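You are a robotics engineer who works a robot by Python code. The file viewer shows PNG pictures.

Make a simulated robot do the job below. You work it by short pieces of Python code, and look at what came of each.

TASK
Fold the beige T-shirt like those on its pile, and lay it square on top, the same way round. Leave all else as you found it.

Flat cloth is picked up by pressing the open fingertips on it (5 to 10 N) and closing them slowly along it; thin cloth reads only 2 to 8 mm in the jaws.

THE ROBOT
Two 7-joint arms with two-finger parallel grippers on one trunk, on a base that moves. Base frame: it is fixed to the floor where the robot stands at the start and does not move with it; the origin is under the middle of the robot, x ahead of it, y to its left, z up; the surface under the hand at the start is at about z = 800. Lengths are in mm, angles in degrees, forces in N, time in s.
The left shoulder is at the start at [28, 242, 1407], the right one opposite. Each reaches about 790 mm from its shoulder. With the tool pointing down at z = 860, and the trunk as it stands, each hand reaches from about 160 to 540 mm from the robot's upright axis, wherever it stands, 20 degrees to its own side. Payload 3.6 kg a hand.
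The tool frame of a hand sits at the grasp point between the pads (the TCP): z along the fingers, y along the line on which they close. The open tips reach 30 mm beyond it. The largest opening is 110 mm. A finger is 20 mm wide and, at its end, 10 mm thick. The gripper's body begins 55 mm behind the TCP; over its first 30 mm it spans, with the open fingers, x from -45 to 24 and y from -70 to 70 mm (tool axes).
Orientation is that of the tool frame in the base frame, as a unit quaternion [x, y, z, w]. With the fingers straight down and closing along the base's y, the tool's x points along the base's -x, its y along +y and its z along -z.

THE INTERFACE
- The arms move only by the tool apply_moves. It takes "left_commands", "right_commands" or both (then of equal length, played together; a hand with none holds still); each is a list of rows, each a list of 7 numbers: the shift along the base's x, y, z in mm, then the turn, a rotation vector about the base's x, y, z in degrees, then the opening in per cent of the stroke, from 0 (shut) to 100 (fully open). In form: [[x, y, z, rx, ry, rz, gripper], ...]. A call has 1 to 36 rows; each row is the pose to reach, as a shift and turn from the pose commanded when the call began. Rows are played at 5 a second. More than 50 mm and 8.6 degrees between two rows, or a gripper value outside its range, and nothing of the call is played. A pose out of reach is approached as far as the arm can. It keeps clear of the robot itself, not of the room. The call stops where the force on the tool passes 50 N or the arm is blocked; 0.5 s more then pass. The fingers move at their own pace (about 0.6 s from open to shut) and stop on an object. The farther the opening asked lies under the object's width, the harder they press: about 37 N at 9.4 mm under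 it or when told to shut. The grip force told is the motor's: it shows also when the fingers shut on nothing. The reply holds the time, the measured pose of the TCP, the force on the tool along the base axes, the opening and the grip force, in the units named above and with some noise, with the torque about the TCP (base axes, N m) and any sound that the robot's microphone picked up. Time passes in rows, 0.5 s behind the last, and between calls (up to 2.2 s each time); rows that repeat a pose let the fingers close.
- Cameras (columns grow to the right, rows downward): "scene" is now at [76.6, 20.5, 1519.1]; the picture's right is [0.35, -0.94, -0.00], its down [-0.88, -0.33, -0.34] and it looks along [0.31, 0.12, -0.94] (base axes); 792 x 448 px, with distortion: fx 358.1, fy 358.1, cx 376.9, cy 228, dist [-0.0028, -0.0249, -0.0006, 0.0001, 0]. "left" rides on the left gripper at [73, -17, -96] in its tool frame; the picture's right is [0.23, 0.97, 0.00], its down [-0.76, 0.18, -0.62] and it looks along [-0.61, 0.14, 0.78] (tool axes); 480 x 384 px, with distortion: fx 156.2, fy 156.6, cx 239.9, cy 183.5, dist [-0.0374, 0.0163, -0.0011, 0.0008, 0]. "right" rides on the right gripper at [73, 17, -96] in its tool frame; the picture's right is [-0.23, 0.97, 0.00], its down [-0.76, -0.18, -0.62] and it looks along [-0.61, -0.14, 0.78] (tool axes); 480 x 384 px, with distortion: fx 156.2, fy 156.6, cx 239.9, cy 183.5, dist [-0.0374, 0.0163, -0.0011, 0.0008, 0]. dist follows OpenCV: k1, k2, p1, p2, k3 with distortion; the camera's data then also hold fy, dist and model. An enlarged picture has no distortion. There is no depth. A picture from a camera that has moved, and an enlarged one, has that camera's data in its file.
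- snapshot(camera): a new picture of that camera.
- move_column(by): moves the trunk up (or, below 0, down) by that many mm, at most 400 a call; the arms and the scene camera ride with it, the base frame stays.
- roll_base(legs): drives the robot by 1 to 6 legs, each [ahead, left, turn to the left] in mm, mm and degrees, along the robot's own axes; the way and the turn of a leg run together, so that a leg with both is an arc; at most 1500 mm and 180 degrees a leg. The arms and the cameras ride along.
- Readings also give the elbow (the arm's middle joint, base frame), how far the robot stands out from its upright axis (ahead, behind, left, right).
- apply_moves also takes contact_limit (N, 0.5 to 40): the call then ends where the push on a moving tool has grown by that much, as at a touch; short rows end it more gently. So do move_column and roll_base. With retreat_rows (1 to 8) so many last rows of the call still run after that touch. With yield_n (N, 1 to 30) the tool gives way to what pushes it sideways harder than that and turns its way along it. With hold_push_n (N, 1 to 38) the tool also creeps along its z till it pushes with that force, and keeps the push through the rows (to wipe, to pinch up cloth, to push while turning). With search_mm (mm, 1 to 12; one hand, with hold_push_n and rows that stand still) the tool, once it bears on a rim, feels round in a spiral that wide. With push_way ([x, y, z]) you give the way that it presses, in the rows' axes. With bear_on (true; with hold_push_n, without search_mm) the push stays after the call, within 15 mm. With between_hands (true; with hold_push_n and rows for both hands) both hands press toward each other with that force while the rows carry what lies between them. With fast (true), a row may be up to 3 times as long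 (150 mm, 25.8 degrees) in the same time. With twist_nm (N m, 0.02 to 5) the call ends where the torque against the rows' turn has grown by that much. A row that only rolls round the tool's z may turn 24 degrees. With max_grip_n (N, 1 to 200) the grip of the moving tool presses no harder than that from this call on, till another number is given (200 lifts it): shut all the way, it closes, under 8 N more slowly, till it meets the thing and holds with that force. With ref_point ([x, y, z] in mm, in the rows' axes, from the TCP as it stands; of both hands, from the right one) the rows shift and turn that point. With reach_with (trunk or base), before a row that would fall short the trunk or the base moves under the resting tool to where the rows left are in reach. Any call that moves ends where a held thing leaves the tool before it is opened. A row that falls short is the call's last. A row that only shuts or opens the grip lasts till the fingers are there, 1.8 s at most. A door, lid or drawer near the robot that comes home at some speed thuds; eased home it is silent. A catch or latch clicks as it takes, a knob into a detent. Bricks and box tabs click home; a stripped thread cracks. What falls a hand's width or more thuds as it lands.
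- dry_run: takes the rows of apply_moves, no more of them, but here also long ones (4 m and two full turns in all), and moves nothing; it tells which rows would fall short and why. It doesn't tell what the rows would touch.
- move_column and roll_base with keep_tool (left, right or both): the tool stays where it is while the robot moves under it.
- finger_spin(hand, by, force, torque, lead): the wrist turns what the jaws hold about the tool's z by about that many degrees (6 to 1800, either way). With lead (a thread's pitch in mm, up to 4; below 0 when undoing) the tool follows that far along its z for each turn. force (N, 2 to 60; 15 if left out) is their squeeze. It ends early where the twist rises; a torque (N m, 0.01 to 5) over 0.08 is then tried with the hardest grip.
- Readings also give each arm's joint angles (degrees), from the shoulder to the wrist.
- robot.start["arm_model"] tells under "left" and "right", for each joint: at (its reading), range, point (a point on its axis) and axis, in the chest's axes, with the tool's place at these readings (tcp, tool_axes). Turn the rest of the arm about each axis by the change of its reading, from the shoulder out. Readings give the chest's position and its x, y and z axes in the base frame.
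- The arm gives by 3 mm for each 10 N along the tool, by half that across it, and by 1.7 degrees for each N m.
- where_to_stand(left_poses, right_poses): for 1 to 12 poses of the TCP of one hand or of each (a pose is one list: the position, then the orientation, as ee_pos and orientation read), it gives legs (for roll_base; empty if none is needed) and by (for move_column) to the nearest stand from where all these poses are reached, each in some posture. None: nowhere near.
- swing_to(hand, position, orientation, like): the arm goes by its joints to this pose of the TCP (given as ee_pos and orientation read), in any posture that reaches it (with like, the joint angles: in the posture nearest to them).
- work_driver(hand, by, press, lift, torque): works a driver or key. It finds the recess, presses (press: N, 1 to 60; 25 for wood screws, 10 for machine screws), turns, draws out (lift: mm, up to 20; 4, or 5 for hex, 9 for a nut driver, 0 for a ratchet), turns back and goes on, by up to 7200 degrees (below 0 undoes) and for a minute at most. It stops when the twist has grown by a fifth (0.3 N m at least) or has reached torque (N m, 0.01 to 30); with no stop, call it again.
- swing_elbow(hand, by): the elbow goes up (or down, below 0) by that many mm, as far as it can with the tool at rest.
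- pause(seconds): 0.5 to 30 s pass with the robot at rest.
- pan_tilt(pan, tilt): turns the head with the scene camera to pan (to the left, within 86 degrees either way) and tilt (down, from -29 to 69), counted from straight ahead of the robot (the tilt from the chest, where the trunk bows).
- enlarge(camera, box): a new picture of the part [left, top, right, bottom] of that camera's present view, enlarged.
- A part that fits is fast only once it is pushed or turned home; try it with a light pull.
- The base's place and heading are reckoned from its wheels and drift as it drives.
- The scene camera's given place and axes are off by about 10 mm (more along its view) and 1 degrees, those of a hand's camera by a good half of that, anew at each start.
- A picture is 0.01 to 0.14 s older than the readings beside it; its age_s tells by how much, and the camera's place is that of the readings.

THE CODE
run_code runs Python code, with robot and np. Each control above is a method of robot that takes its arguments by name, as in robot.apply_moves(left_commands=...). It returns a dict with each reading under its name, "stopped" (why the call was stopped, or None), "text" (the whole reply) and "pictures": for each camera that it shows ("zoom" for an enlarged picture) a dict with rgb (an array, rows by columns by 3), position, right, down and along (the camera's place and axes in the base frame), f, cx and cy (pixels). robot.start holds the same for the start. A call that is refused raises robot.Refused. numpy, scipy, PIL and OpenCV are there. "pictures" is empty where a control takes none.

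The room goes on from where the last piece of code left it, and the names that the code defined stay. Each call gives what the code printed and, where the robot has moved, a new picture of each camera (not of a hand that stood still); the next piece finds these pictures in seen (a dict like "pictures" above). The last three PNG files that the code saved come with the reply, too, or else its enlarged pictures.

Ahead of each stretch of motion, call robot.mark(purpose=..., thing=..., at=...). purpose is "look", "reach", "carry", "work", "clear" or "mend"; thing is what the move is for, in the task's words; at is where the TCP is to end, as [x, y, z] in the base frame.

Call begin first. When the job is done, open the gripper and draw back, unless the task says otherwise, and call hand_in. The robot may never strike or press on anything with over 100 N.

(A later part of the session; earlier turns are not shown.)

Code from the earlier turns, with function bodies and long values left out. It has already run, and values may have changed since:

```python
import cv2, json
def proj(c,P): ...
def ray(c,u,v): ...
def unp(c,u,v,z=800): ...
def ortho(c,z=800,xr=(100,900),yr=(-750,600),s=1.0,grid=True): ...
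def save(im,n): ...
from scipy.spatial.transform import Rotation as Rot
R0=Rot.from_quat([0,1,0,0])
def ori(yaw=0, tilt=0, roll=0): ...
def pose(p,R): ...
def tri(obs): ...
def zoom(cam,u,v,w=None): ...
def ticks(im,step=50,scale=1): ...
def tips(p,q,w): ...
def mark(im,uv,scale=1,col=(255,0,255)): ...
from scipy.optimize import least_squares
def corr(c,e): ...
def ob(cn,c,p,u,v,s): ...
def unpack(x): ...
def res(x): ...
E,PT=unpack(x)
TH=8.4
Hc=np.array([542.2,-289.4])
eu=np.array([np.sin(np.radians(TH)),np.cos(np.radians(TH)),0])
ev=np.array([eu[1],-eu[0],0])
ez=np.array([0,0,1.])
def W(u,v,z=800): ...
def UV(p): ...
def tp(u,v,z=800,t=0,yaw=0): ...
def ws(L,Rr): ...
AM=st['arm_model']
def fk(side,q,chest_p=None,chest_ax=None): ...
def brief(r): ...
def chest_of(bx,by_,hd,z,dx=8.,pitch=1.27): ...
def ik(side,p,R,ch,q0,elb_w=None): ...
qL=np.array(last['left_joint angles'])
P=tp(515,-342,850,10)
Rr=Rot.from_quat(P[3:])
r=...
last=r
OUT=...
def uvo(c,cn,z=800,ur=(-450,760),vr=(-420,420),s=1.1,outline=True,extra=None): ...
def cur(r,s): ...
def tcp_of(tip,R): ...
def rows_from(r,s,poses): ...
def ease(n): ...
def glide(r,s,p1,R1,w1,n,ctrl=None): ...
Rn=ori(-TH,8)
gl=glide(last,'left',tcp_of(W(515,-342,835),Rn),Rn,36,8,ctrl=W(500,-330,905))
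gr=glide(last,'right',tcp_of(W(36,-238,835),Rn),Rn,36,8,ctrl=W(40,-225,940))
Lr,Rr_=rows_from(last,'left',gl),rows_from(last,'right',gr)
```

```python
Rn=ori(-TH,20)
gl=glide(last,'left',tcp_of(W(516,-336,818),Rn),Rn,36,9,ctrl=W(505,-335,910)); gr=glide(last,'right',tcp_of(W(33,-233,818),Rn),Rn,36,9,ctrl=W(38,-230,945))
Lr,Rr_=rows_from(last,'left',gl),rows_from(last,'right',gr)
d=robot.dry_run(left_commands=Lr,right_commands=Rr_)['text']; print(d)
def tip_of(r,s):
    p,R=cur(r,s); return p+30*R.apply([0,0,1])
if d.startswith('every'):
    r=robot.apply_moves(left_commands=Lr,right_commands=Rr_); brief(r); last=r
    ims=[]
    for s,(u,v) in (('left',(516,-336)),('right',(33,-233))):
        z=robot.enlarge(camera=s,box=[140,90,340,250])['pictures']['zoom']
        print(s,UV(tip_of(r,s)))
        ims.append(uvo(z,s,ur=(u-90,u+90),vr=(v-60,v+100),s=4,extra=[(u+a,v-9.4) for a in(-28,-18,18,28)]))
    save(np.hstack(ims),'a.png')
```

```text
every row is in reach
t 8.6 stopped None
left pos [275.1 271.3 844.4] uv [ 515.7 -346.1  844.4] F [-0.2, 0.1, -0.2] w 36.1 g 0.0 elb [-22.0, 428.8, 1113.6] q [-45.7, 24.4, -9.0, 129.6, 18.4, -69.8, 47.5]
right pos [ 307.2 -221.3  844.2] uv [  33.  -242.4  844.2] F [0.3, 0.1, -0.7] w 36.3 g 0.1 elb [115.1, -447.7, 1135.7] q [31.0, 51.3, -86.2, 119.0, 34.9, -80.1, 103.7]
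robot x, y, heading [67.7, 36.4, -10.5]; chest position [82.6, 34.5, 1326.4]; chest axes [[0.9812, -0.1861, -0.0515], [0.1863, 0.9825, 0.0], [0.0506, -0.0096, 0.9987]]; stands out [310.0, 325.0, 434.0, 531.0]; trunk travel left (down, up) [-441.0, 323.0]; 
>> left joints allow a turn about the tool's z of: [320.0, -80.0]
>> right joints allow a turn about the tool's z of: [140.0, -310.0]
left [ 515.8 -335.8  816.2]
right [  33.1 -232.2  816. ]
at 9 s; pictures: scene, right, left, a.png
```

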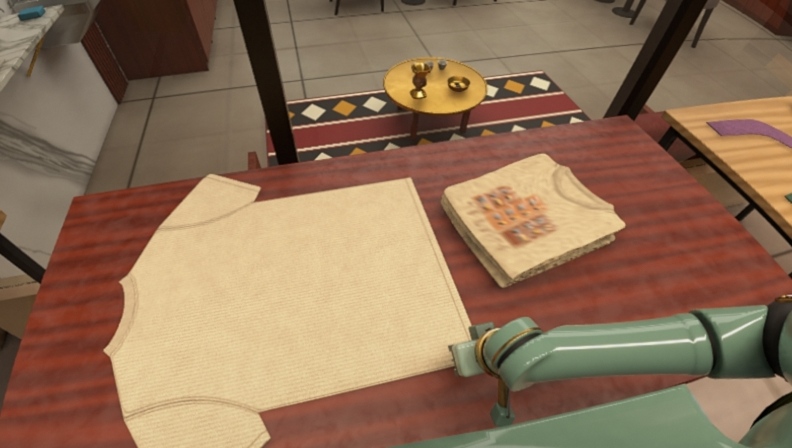

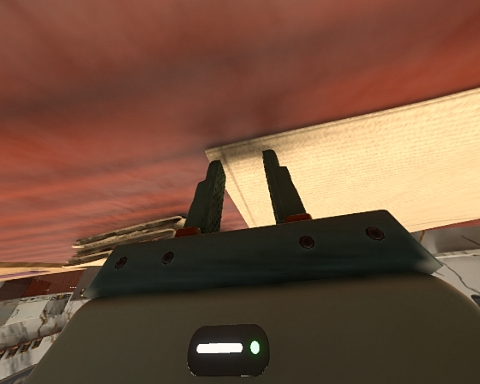

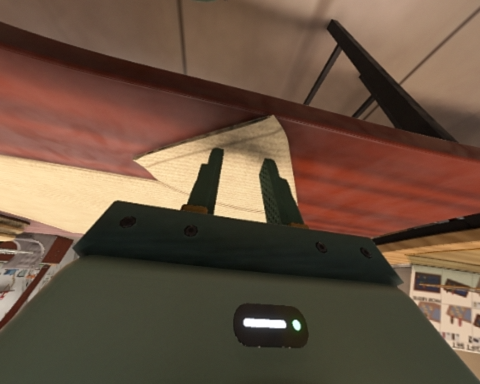

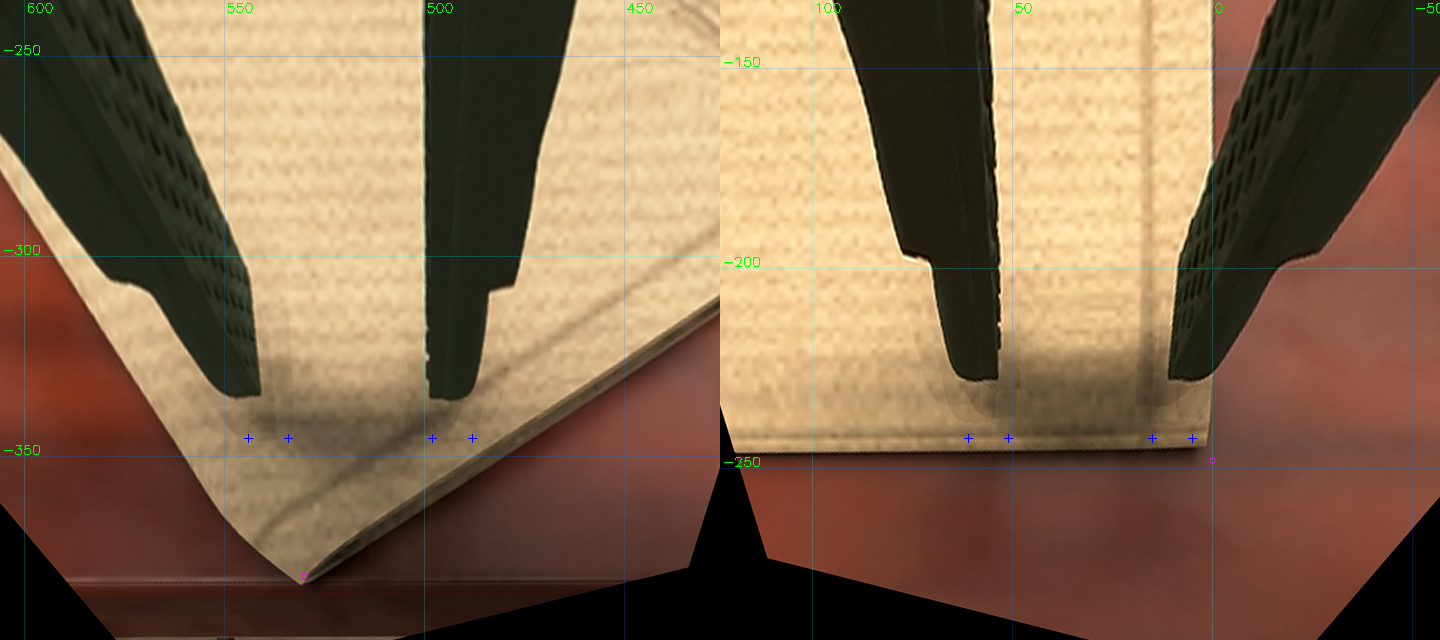

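```python
ZP=robot.enlarge(camera='scene',box=[420,140,650,295])['pictures']['zoom']
dl=-9*ez; dr=-9*ez+2*eu+3*ev
Lr=[list(dl*a)+[0,0,0,36/1.1] for a in(.6,1,1,1,1,1)]; Rr_=[list(dr*a)+[0,0,0,36/1.1] for a in(.6,1,1,1,1,1)]
r=robot.apply_moves(left_commands=Lr,right_commands=Rr_,hold_push_n=7,push_way=[0,0,-1],bear_on=True); brief(r); last=r
for s in('left','right'): print(s,UV(tip_of(r,s)))
if all(4<r[s+'_ft_force'][2]<12 or -12<r[s+'_ft_force'][2]<-4 for s in('left','right')):
    ws_=[31,26,21,16,11,6,0,0,0]
    Lr=[[0,0,0,0,0,0,w/1.1] for w in ws_]; Rr_=[list(eu*(36-max(w,5))/2)+[0,0,0,w/1.1] for w in ws_]
    r=robot.apply_moves(left_commands=Lr,right_commands=Rr_,hold_push_n=7,push_way=[0,0,-1]); brief(r); last=r
    for s in('left','right'): print(s,UV(tip_of(r,s)))
def handzoom(name='a.png',box=[150,90,330,234]):
    save(np.hstack([cv2.resize(robot.enlarge(camera=s,box=box)['pictures']['zoom']['rgb'],None,fx=1.5,fy=1.5,interpolation=cv2.INTER_CUBIC) for s in('left','right')]),name)
handzoom()
save(cv2.resize(ZP['rgb'],None,fx=1.6,fy=1.6,interpolation=cv2.INTER_CUBIC),'b.png')
```

```text
t 9.9 stopped None
left pos [275.6 272.1 833.4] uv [ 516.5 -345.8  833.4] F [0.0, 1.6, 6.9] w 36.1 g 0.1 elb [-21.1, 426.5, 1114.2] q [-44.9, 24.2, -9.6, 127.1, 17.4, -67.5, 46.9]
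right pos [ 310.8 -219.2  832.9] uv [  35.6 -239.2  832.9] F [-0.3, -1.6, 7.0] w 36.3 g 0.0 elb [121.0, -441.8, 1125.8] q [30.6, 49.8, -86.2, 116.3, 33.9, -78.7, 103.0]
robot x, y, heading [67.7, 36.4, -10.5]; chest position [81.9, 34.5, 1326.3]; chest axes [[0.9812, -0.1861, -0.051], [0.1863, 0.9825, 0.0001], [0.0501, -0.0096, 0.9987]]; stands out [312.0, 325.0, 432.0, 525.0]; trunk travel left (down, up) [-441.0, 323.0]; 
>> left joints allow a turn about the tool's z of: [320.0, -80.0]
>> right joints allow a turn about the tool's z of: [140.0, -310.0]
left [ 516.6 -335.5  805.2]
right [  35.7 -228.9  804.7]
t 11.9 stopped None
left pos [273.5 272.1 834.1] uv [ 516.2 -347.8  834.1] F [1.1, 0.1, 5.6] w 2.7 g 29.1 elb [-23.2, 421.8, 1111.4] q [-44.9, 24.1, -9.5, 127.1, 17.6, -67.6, 47.0]
right pos [ 311.  -205.2  833.1] uv [  49.5 -241.   833.1] F [1.5, -2.5, 6.6] w 3.4 g 28.5 elb [126.0, -432.8, 1119.7] q [29.9, 47.6, -85.8, 116.2, 33.5, -80.8, 104.2]
robot x, y, heading [67.7, 36.4, -10.5]; chest position [82.2, 34.3, 1326.4]; chest axes [[0.9812, -0.1861, -0.0512], [0.1863, 0.9825, 0.0002], [0.0503, -0.0097, 0.9987]]; stands out [311.0, 325.0, 432.0, 516.0]; trunk travel left (down, up) [-441.0, 323.0]; 
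>> left joints allow a turn about the tool's z of: [320.0, -80.0]
>> right joints allow a turn about the tool's z of: [140.0, -320.0]
left [ 516.1 -337.6  805.9]
right [  49.7 -230.6  805. ]
at 12 s; pictures: scene, right, left, a.png, b.png
```

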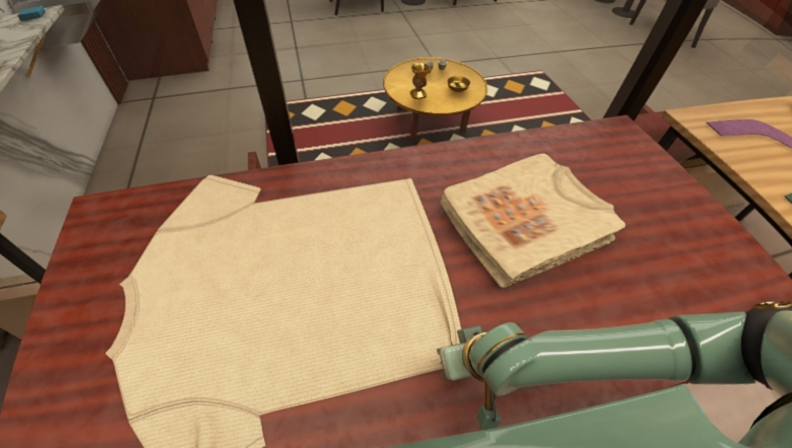

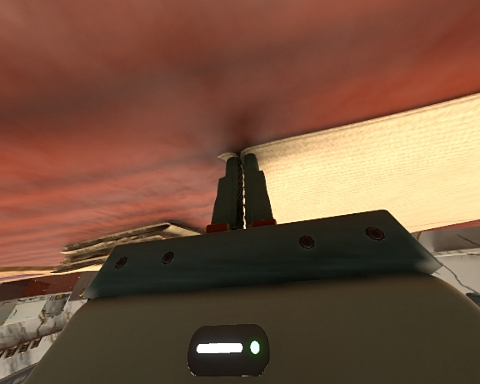

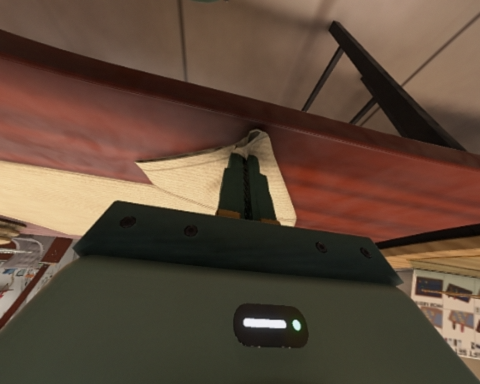

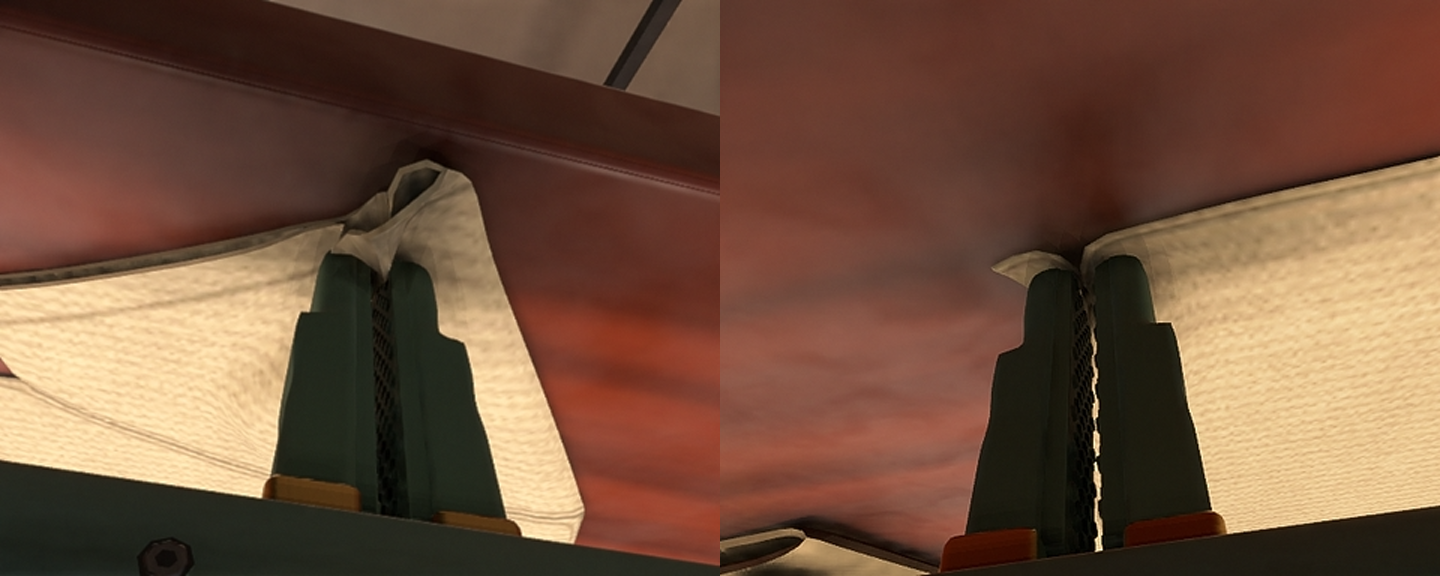

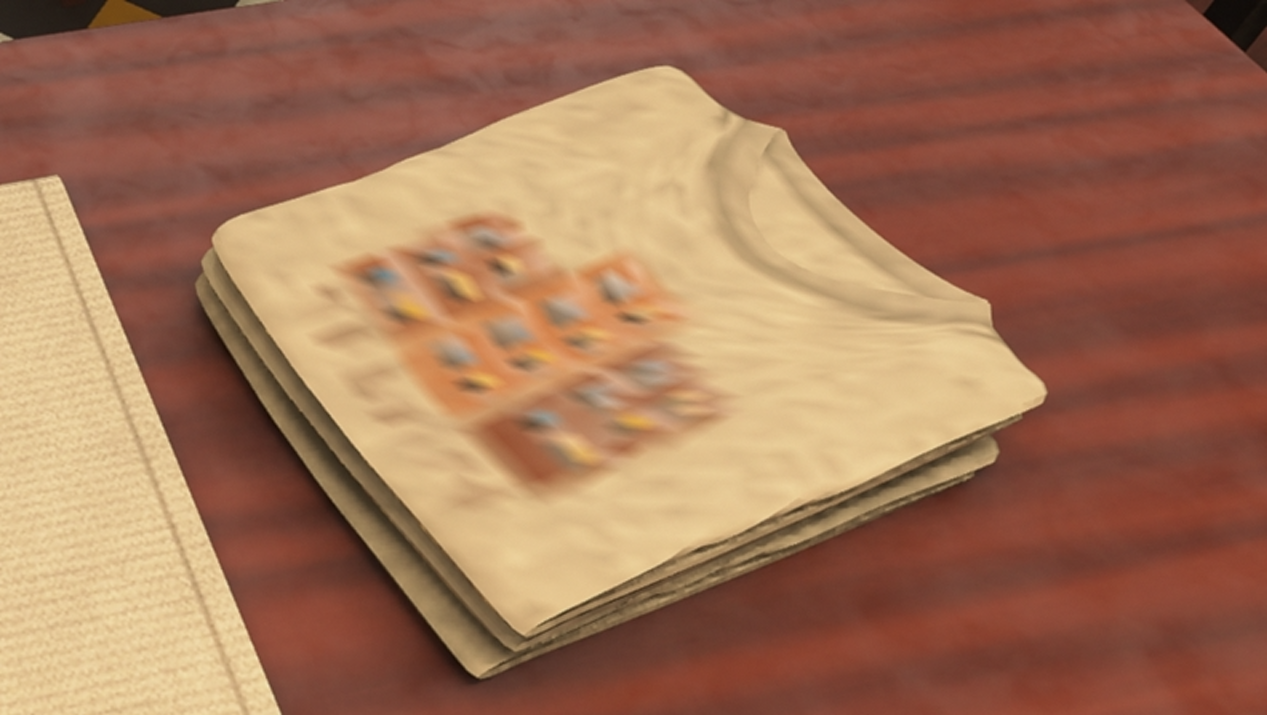

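```python
def arc(r,s,u1,v1,z1,b,t0,t1,n,yaw0=0,yaw1=0):
    a0=UV(tip_of(r,s)); out=[]
    for a in ease(n):
        ph=np.pi*a; k=(1-np.cos(ph))/2
        R=ori(-TH+yaw0+(yaw1-yaw0)*a,t0+(t1-t0)*a)
        out.append((tcp_of(W(a0[0]+(u1-a0[0])*k,a0[1]+(v1-a0[1])*k,a0[2]+(z1-a0[2])*k+b*np.sin(ph)),R),R,0))
    return out
Lr=rows_from(last,'left',arc(last,'left',516,36,826,140,20,8,22)); Rr_=rows_from(last,'right',arc(last,'right',46,-68,822,62,20,-12,22))
d=robot.dry_run(left_commands=Lr,right_commands=Rr_)['text']; print(d)
if d.startswith('every'):
    robot.mark(purpose='work',thing='fold the near side of the beige T-shirt in',at=list(W(516,32,856)))
    r=robot.apply_moves(left_commands=Lr,right_commands=Rr_); brief(r); last=r
    for s in('left','right'): print(s,UV(tip_of(r,s)))
    save(uvo(r['pictures']['scene'],'scene',z=805,ur=(-100,760),s=1.3),'a.png')
```

```text
every row is in reach
t 16.9 stopped None
left pos [650.3 217.  852.1] uv [516.8  33.  852.1] F [-0.6, 0.0, 0.6] w 2.7 g 28.8 elb [348.3, 296.5, 1085.4] q [36.6, 13.8, -18.6, 56.0, 47.8, -93.6, 37.6]
right pos [ 488.9 -232.8  849.3] uv [ 48.2 -61.  849.3] F [-0.5, 0.1, -0.1] w 3.4 g 29.4 elb [276.8, -334.0, 1141.3] q [53.9, 20.7, -74.1, 57.3, 95.4, -98.1, 62.9]
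robot x, y, heading [67.7, 36.4, -10.5]; chest position [83.9, 34.4, 1326.7]; chest axes [[0.9812, -0.1861, -0.0517], [0.1863, 0.9825, -0.0001], [0.0508, -0.0096, 0.9987]]; stands out [579.0, 325.0, 370.0, 400.0]; trunk travel left (down, up) [-441.0, 323.0]; 
>> left joints allow a turn about the tool's z of: [220.0, -190.0]
>> right joints allow a turn about the tool's z of: [110.0, -230.0]
left [516.9  37.1 822.4]
right [ 48.2 -67.5 820. ]
Traceback (most recent call last):
  File "code17", line 15, in <module>
    save(uvo(r['pictures']['scene'],'scene',z=805,ur=(-100,760),s=1.3),'a.png')
             ~~~~~~~~~~~~~^^^^^^^^^
KeyError: 'scene'
at 17 s; pictures: scene, right, left
```

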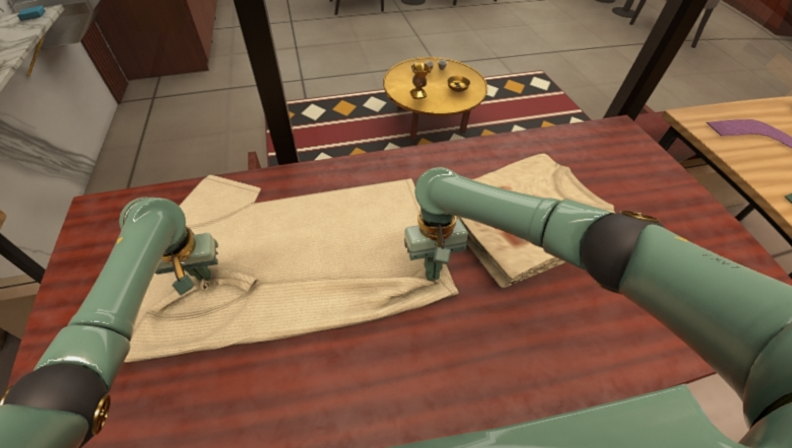

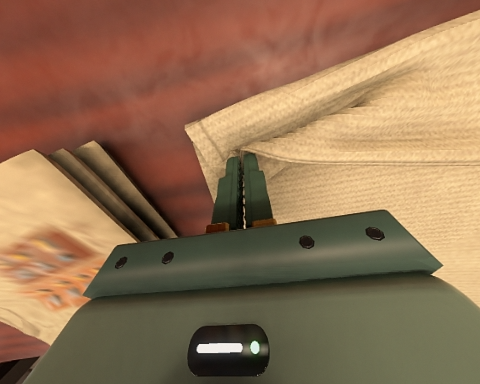

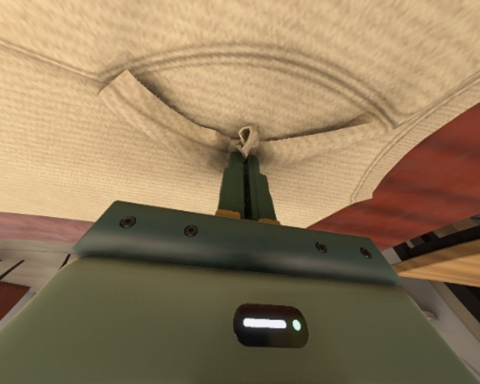

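```python
def look(box=[90,150,510,388],z=805,ur=(-100,760),vr=(-300,420),s=1.4,name='a.png',raw='b.png',**k):
    Z=robot.enlarge(camera='scene',box=box)['pictures']['zoom']
    save(uvo(Z,'scene',z=z,ur=ur,vr=vr,s=s,**k),name)
    if raw: save(cv2.resize(Z['rgb'],None,fx=1.8,fy=1.8,interpolation=cv2.INTER_CUBIC),raw)
    return Z
Z=look()
handzoom('c.png',box=[90,20,400,268])
```

```text
at 17 s; pictures: a.png, b.png, c.png
```

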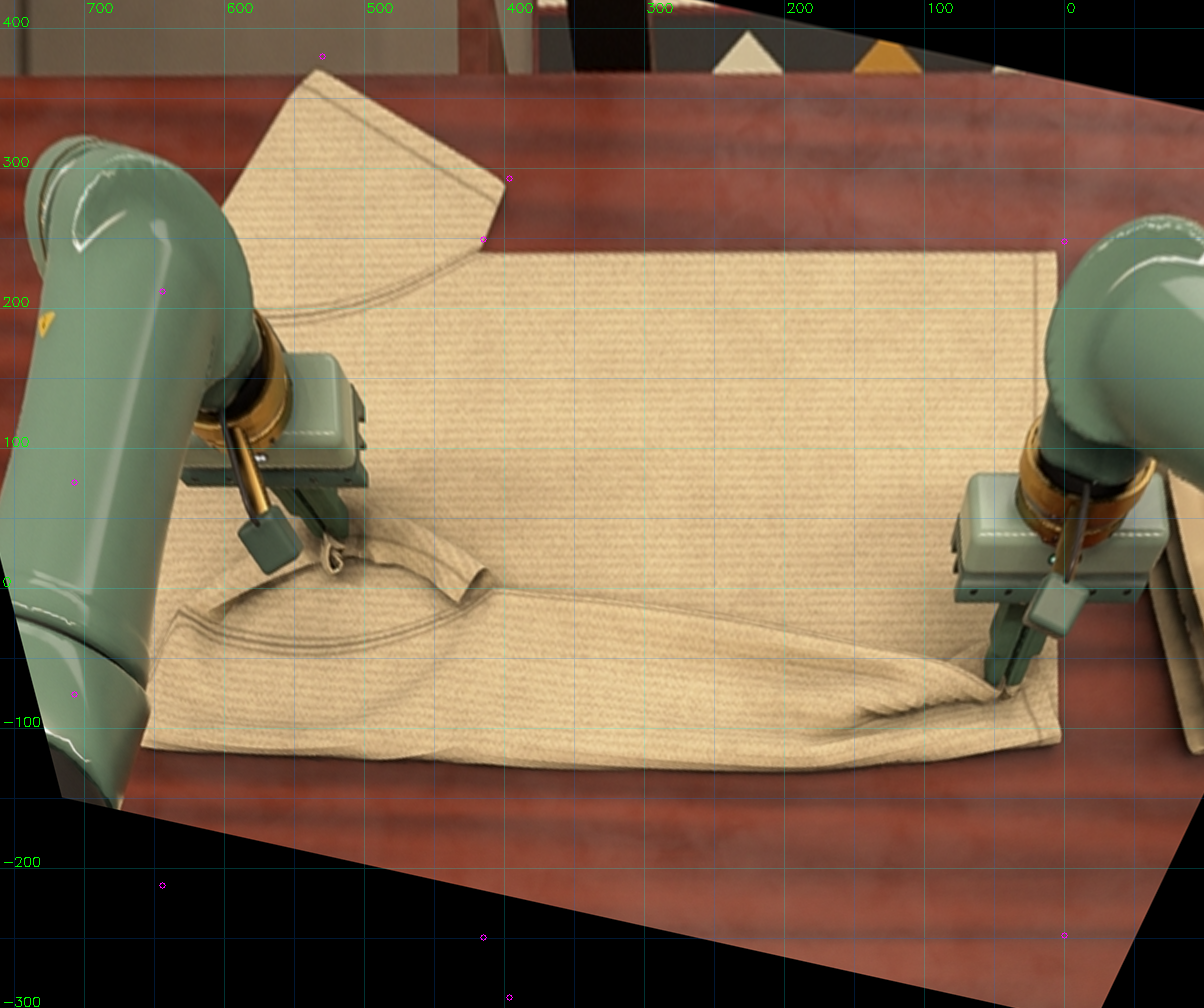

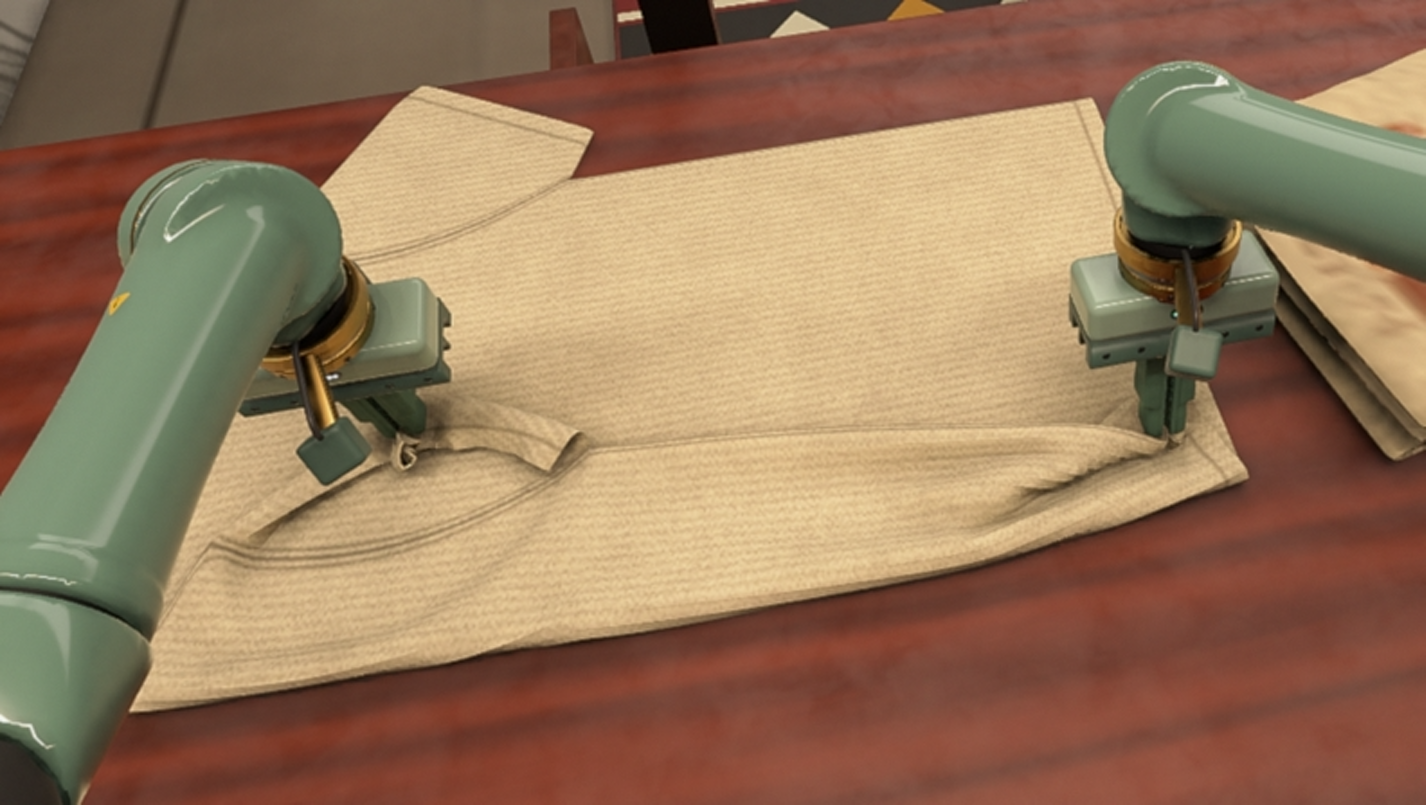

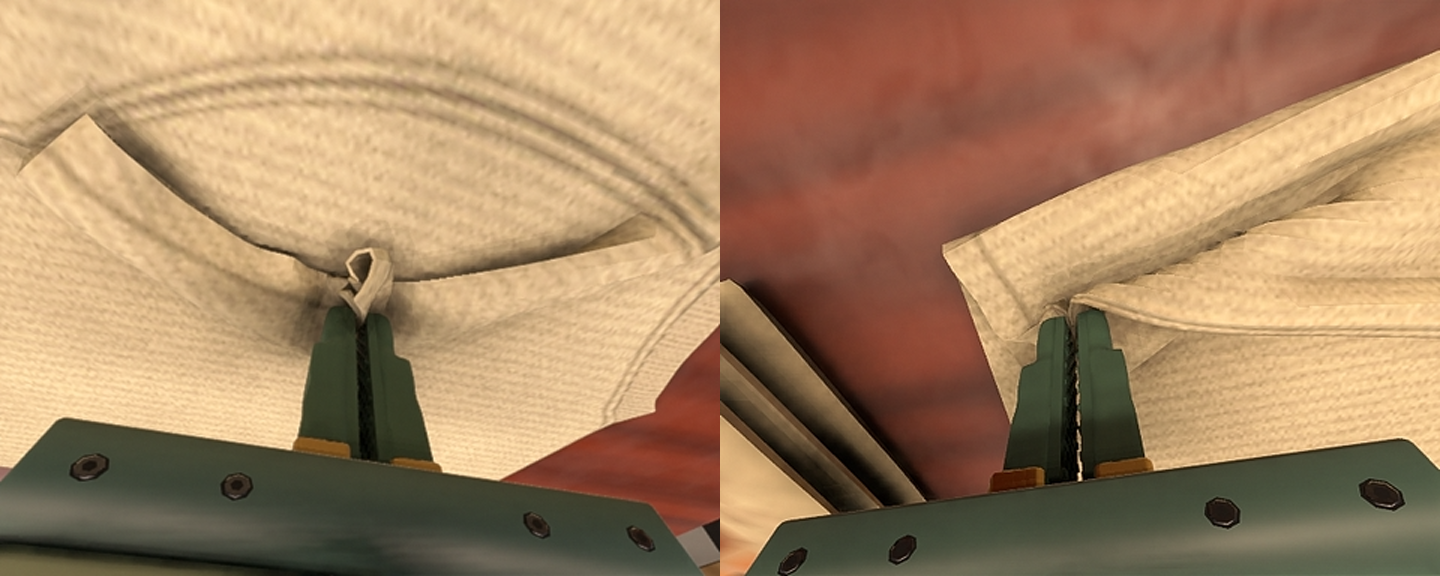

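```python
from scipy.interpolate import PchipInterpolator
def spl(r,s,keys,n,w=0):
    # keys: (time, u, v, z, tilt, yaw) of the fingertip; first key's place is replaced by the present one
    K=np.array(keys,float); K[0,1:4]=UV(tip_of(r,s))
    f=PchipInterpolator(K[:,0],K[:,1:]); out=[]
    for t in np.linspace(K[0,0],K[-1,0],n+1)[1:]:
        k=f(t); R=ori(-TH+k[4],k[3]); out.append((tcp_of(W(*k[:3]),R),R,k[5] if len(k)>5 else w))
    return out
Z0=804
KL=[(0,0,0,0,8,0),(1,516,28,Z0+36,8,0),(4,516,-35,Z0+120,13,0),(7,516,-115,Z0+178,18,0),(10,516,-168,Z0+176,20,0),(11,516,-168,Z0+176,20,0),(13,516,-130,Z0+178,19,0),(15,516,-92,Z0+145,17,0),(19,516,-15,Z0+68,11,0),(22,516,26,Z0+27,8,0),(24,516,36,Z0+19,8,0)]
KR=[(0,0,0,0,-12,0),(1,47,-71,Z0+22,-11,0),(4,44,-95,Z0+52,-2,0),(7,41,-135,Z0+68,8,0),(10,38,-166,Z0+58,14,0),(11,38,-166,Z0+58,14,0),(13,37,-135,Z0+68,10,0),(15,36,-117,Z0+59,5,0),(19,35,-90,Z0+33,-6,0),(22,35,-75,Z0+19,-11,0),(24,35,-72,Z0+16,-12,0)]
Lr=rows_from(last,'left',spl(last,'left',KL,24)); Rr_=rows_from(last,'right',spl(last,'right',KR,24))
d=robot.dry_run(left_commands=Lr,right_commands=Rr_)['text']; print(d)
if d.startswith('every'):
    robot.mark(purpose='mend',thing='near fold of the beige T-shirt, laid 25 mm too far in',at=list(W(516,32,853)))
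    r=robot.apply_moves(left_commands=Lr,right_commands=Rr_); brief(r); last=r
    for s in('left','right'): print(s,UV(tip_of(r,s)))
    Z=look(); handzoom('c.png',box=[90,20,400,268])
```

```text
every row is in reach
t 22.2 stopped None
left pos [648.2 215.6 853.7] uv [515.1  31.1 853.7] F [-0.5, 0.4, 0.4] w 2.7 g 29.1 elb [347.1, 298.4, 1085.8] q [36.2, 13.5, -17.8, 56.8, 47.7, -94.2, 37.8]
right pos [ 483.6 -244.8  849.6] uv [ 35.6 -64.5 849.6] F [-1.0, 1.5, -0.3] w 3.4 g 29.4 elb [274.0, -345.9, 1145.0] q [54.1, 23.2, -75.6, 59.6, 95.8, -96.8, 62.6]
robot x, y, heading [67.7, 36.4, -10.5]; chest position [83.9, 34.2, 1327.1]; chest axes [[0.9812, -0.1861, -0.0516], [0.1863, 0.9825, 0.0001], [0.0507, -0.0097, 0.9987]]; stands out [578.0, 325.0, 369.0, 412.0]; trunk travel left (down, up) [-441.0, 323.0]; 
>> left joints allow a turn about the tool's z of: [220.0, -190.0]
>> right joints allow a turn about the tool's z of: [110.0, -230.0]
left [515.1  35.3 824. ]
right [ 35.4 -70.7 820.3]
at 22 s; pictures: scene, right, a.png, b.png, c.png
```

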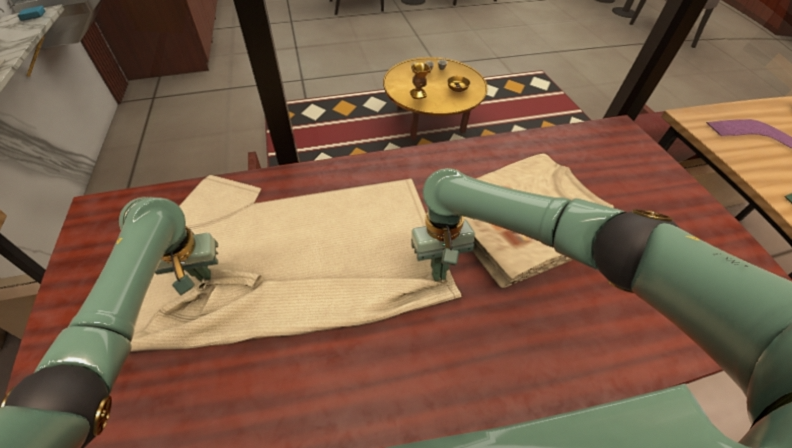

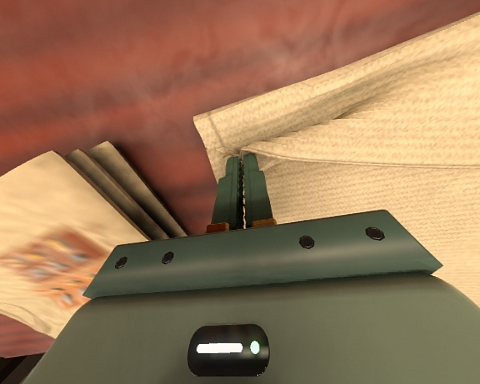

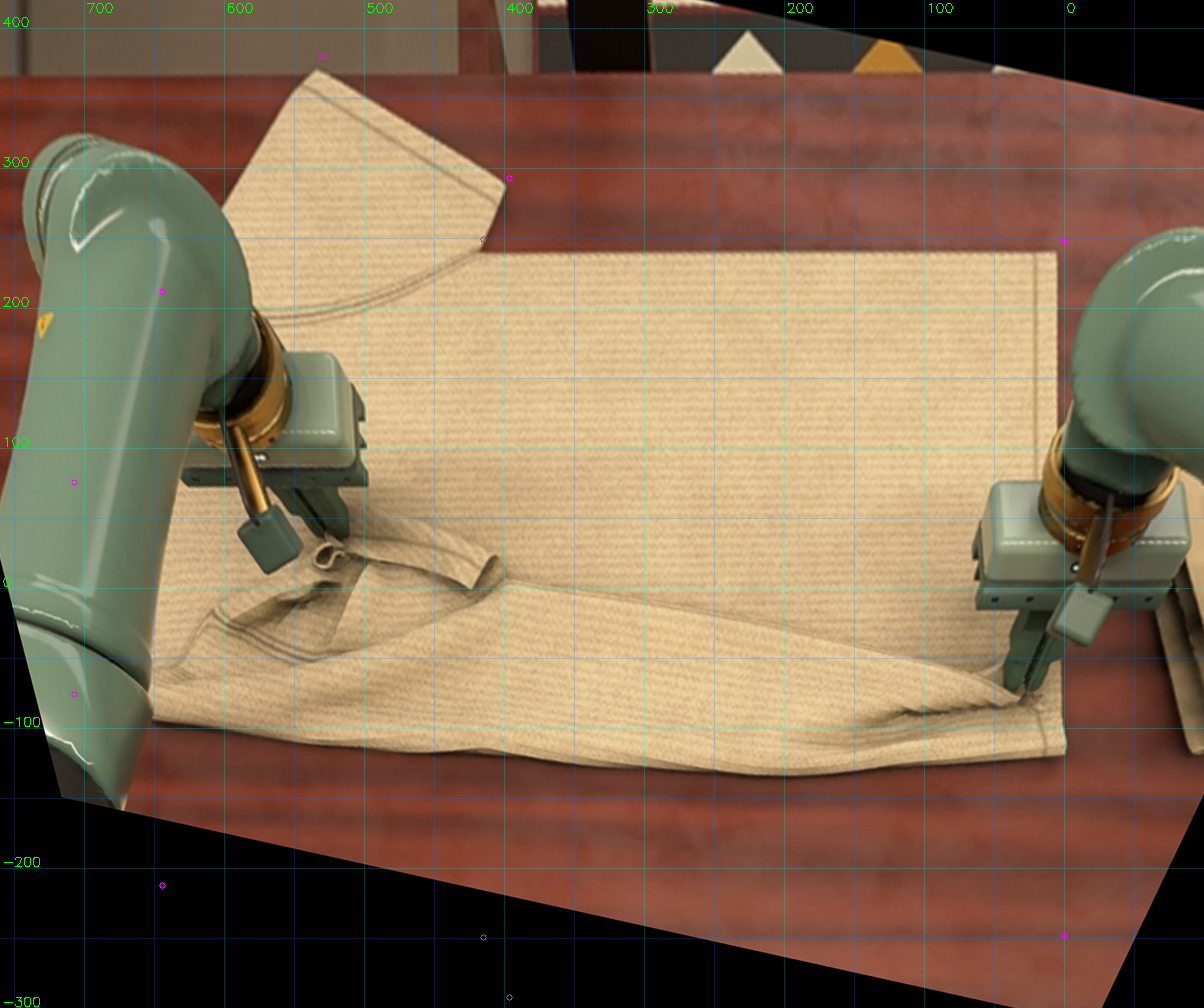

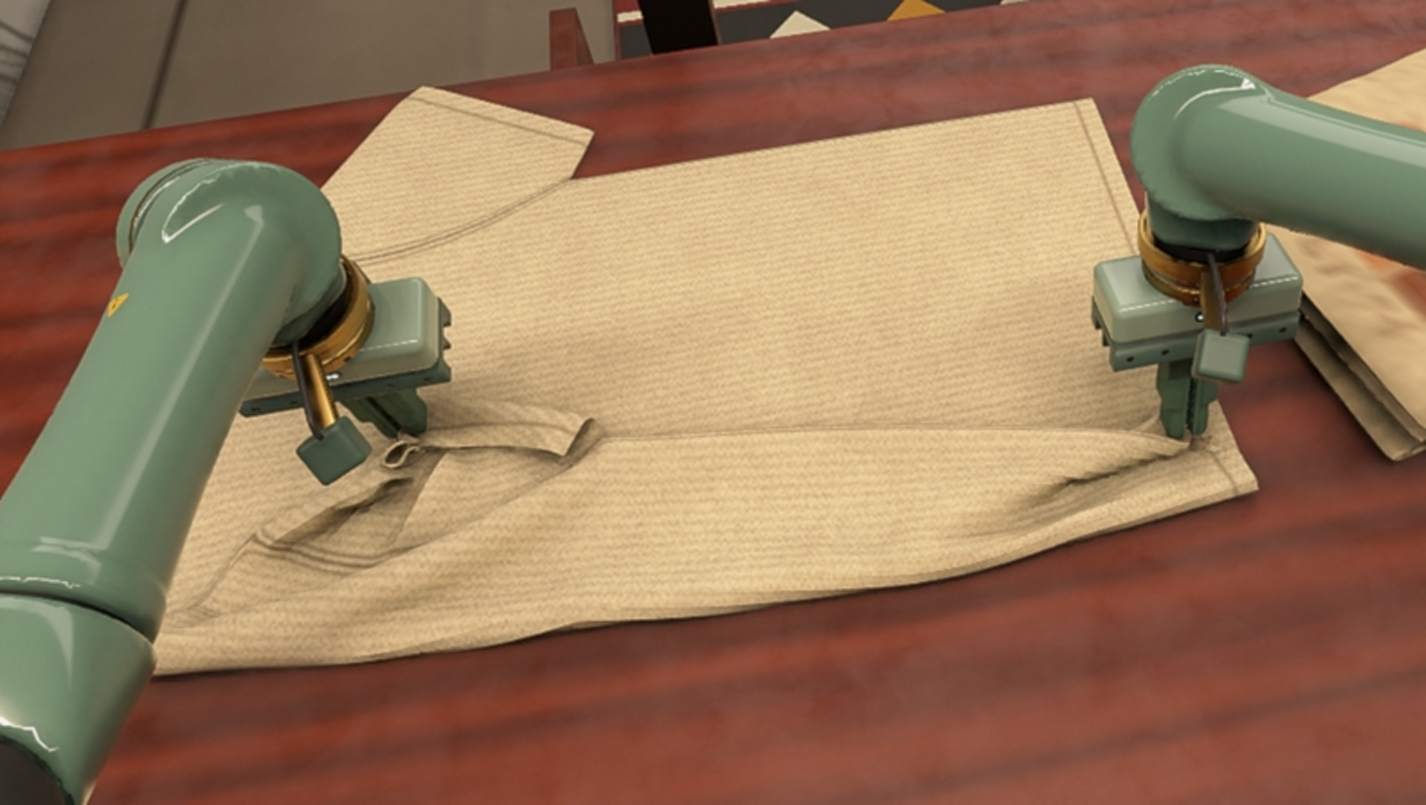

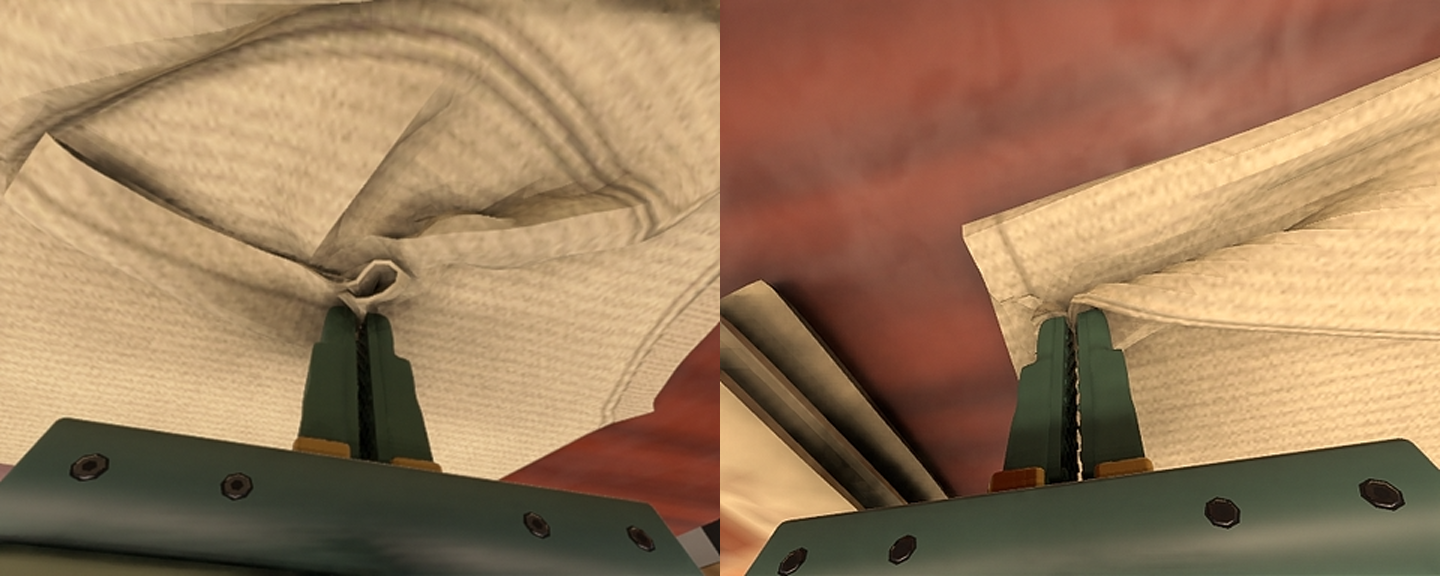

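```python
c=robot.snapshot(camera='left')['pictures']['left']
save(uvo(c,'left',z=806,ur=(300,780),vr=(-140,140),s=2.5),'a.png')
save(cv2.resize(robot.enlarge(camera='left',box=[240,0,480,192])['pictures']['zoom']['rgb'],None,fx=2,fy=2),'b.png')
import os,shutil,importlib.util
print(os.cpu_count(),[ (n,shutil.which(n)) for n in('gcc','cc','g++','clang')],[ (n,bool(importlib.util.find_spec(n))) for n in('numba','matplotlib','cffi')])
```

```text
2 [('gcc', None), ('cc', None), ('g++', None), ('clang', None)] [('numba', False), ('matplotlib', False), ('cffi', False)]
at 22 s; pictures: a.png, b.png
```

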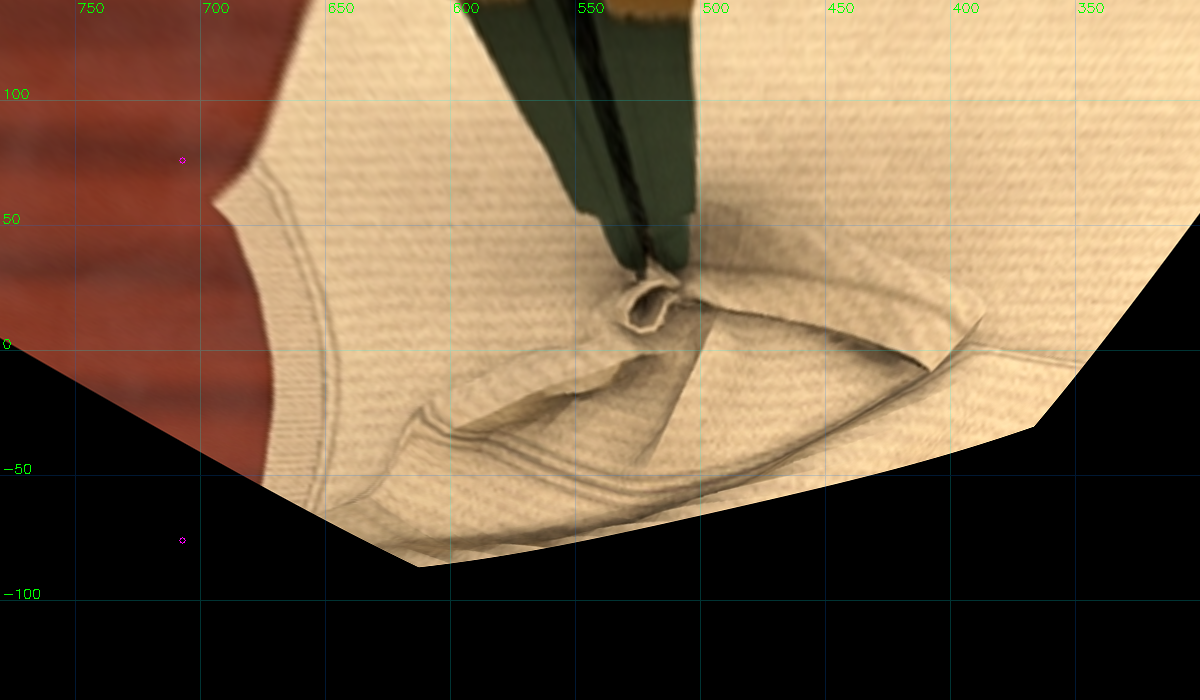

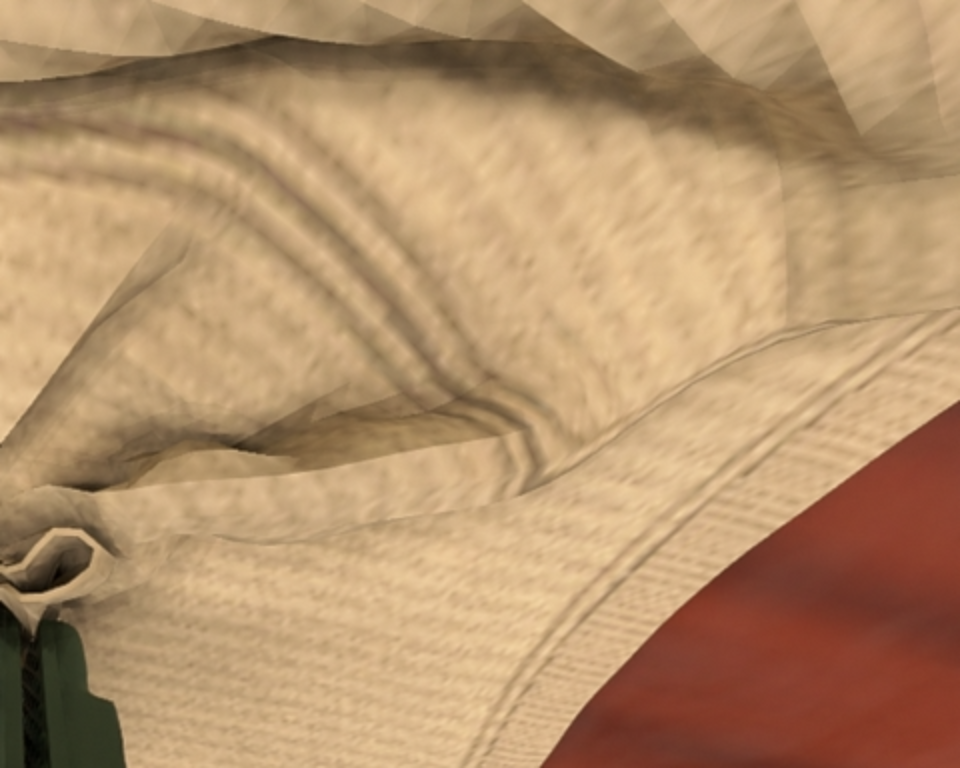

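```python
KL=[(0,0,0,0,8,0),(2,516,15,Z0+48,9,0),(5,516,-65,Z0+85,12,0),(8,516,-165,Z0+92,16,0),(11,516,-265,Z0+62,19,0),(13.5,516,-325,Z0+28,20,0),(16,516,-344,Z0+14,20,0)]
KR=[(0,0,0,0,-12,0),(2,38,-78,Z0+28,-9,0),(5,44,-112,Z0+46,0,0),(8,47,-158,Z0+48,9,0),(11,48,-203,Z0+34,16,0),(13.5,48,-226,Z0+19,19,0),(16,48,-236,Z0+11,20,0)]
Lr=rows_from(last,'left',spl(last,'left',KL,18)); Rr_=rows_from(last,'right',spl(last,'right',KR,18))
d=robot.dry_run(left_commands=Lr,right_commands=Rr_)['text']; print(d)
if d.startswith('every'):
    robot.mark(purpose='mend',thing='near fold of the beige T-shirt: draw the flap back flat',at=list(W(516,-354,846)))
    r=robot.apply_moves(left_commands=Lr,right_commands=Rr_); brief(r); last=r
    for s in('left','right'): print(s,UV(tip_of(r,s)))
    Z=look(box=[50,160,540,448],z=802,vr=(-380,420),s=1.3)
```

```text
every row is in reach
t 26.4 stopped None
left pos [267.8 273.  844.4] uv [ 516.3 -353.6  844.4] F [0.5, -0.5, -0.2] w 2.7 g 28.5 elb [-24.2, 430.4, 1122.5] q [-47.1, 25.4, -9.2, 129.7, 17.6, -67.8, 48.2]
right pos [ 304.4 -205.4  844.6] uv [  48.4 -247.5  844.6] F [0.6, 0.9, -0.8] w 3.4 g 29.2 elb [115.1, -439.1, 1121.9] q [29.2, 48.9, -85.3, 119.0, 34.2, -83.2, 105.0]
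robot x, y, heading [67.7, 36.4, -10.5]; chest position [83.6, 34.2, 1327.4]; chest axes [[0.9812, -0.1861, -0.0511], [0.1863, 0.9825, 0.0], [0.0502, -0.0096, 0.9987]]; stands out [304.0, 325.0, 439.0, 522.0]; trunk travel left (down, up) [-441.0, 323.0]; 
>> left joints allow a turn about the tool's z of: [320.0, -80.0]
>> right joints allow a turn about the tool's z of: [140.0, -320.0]
left [ 516.1 -343.3  816.2]
right [  48.2 -237.1  816.5]
at 27 s; pictures: scene, right, left, a.png, b.png
```

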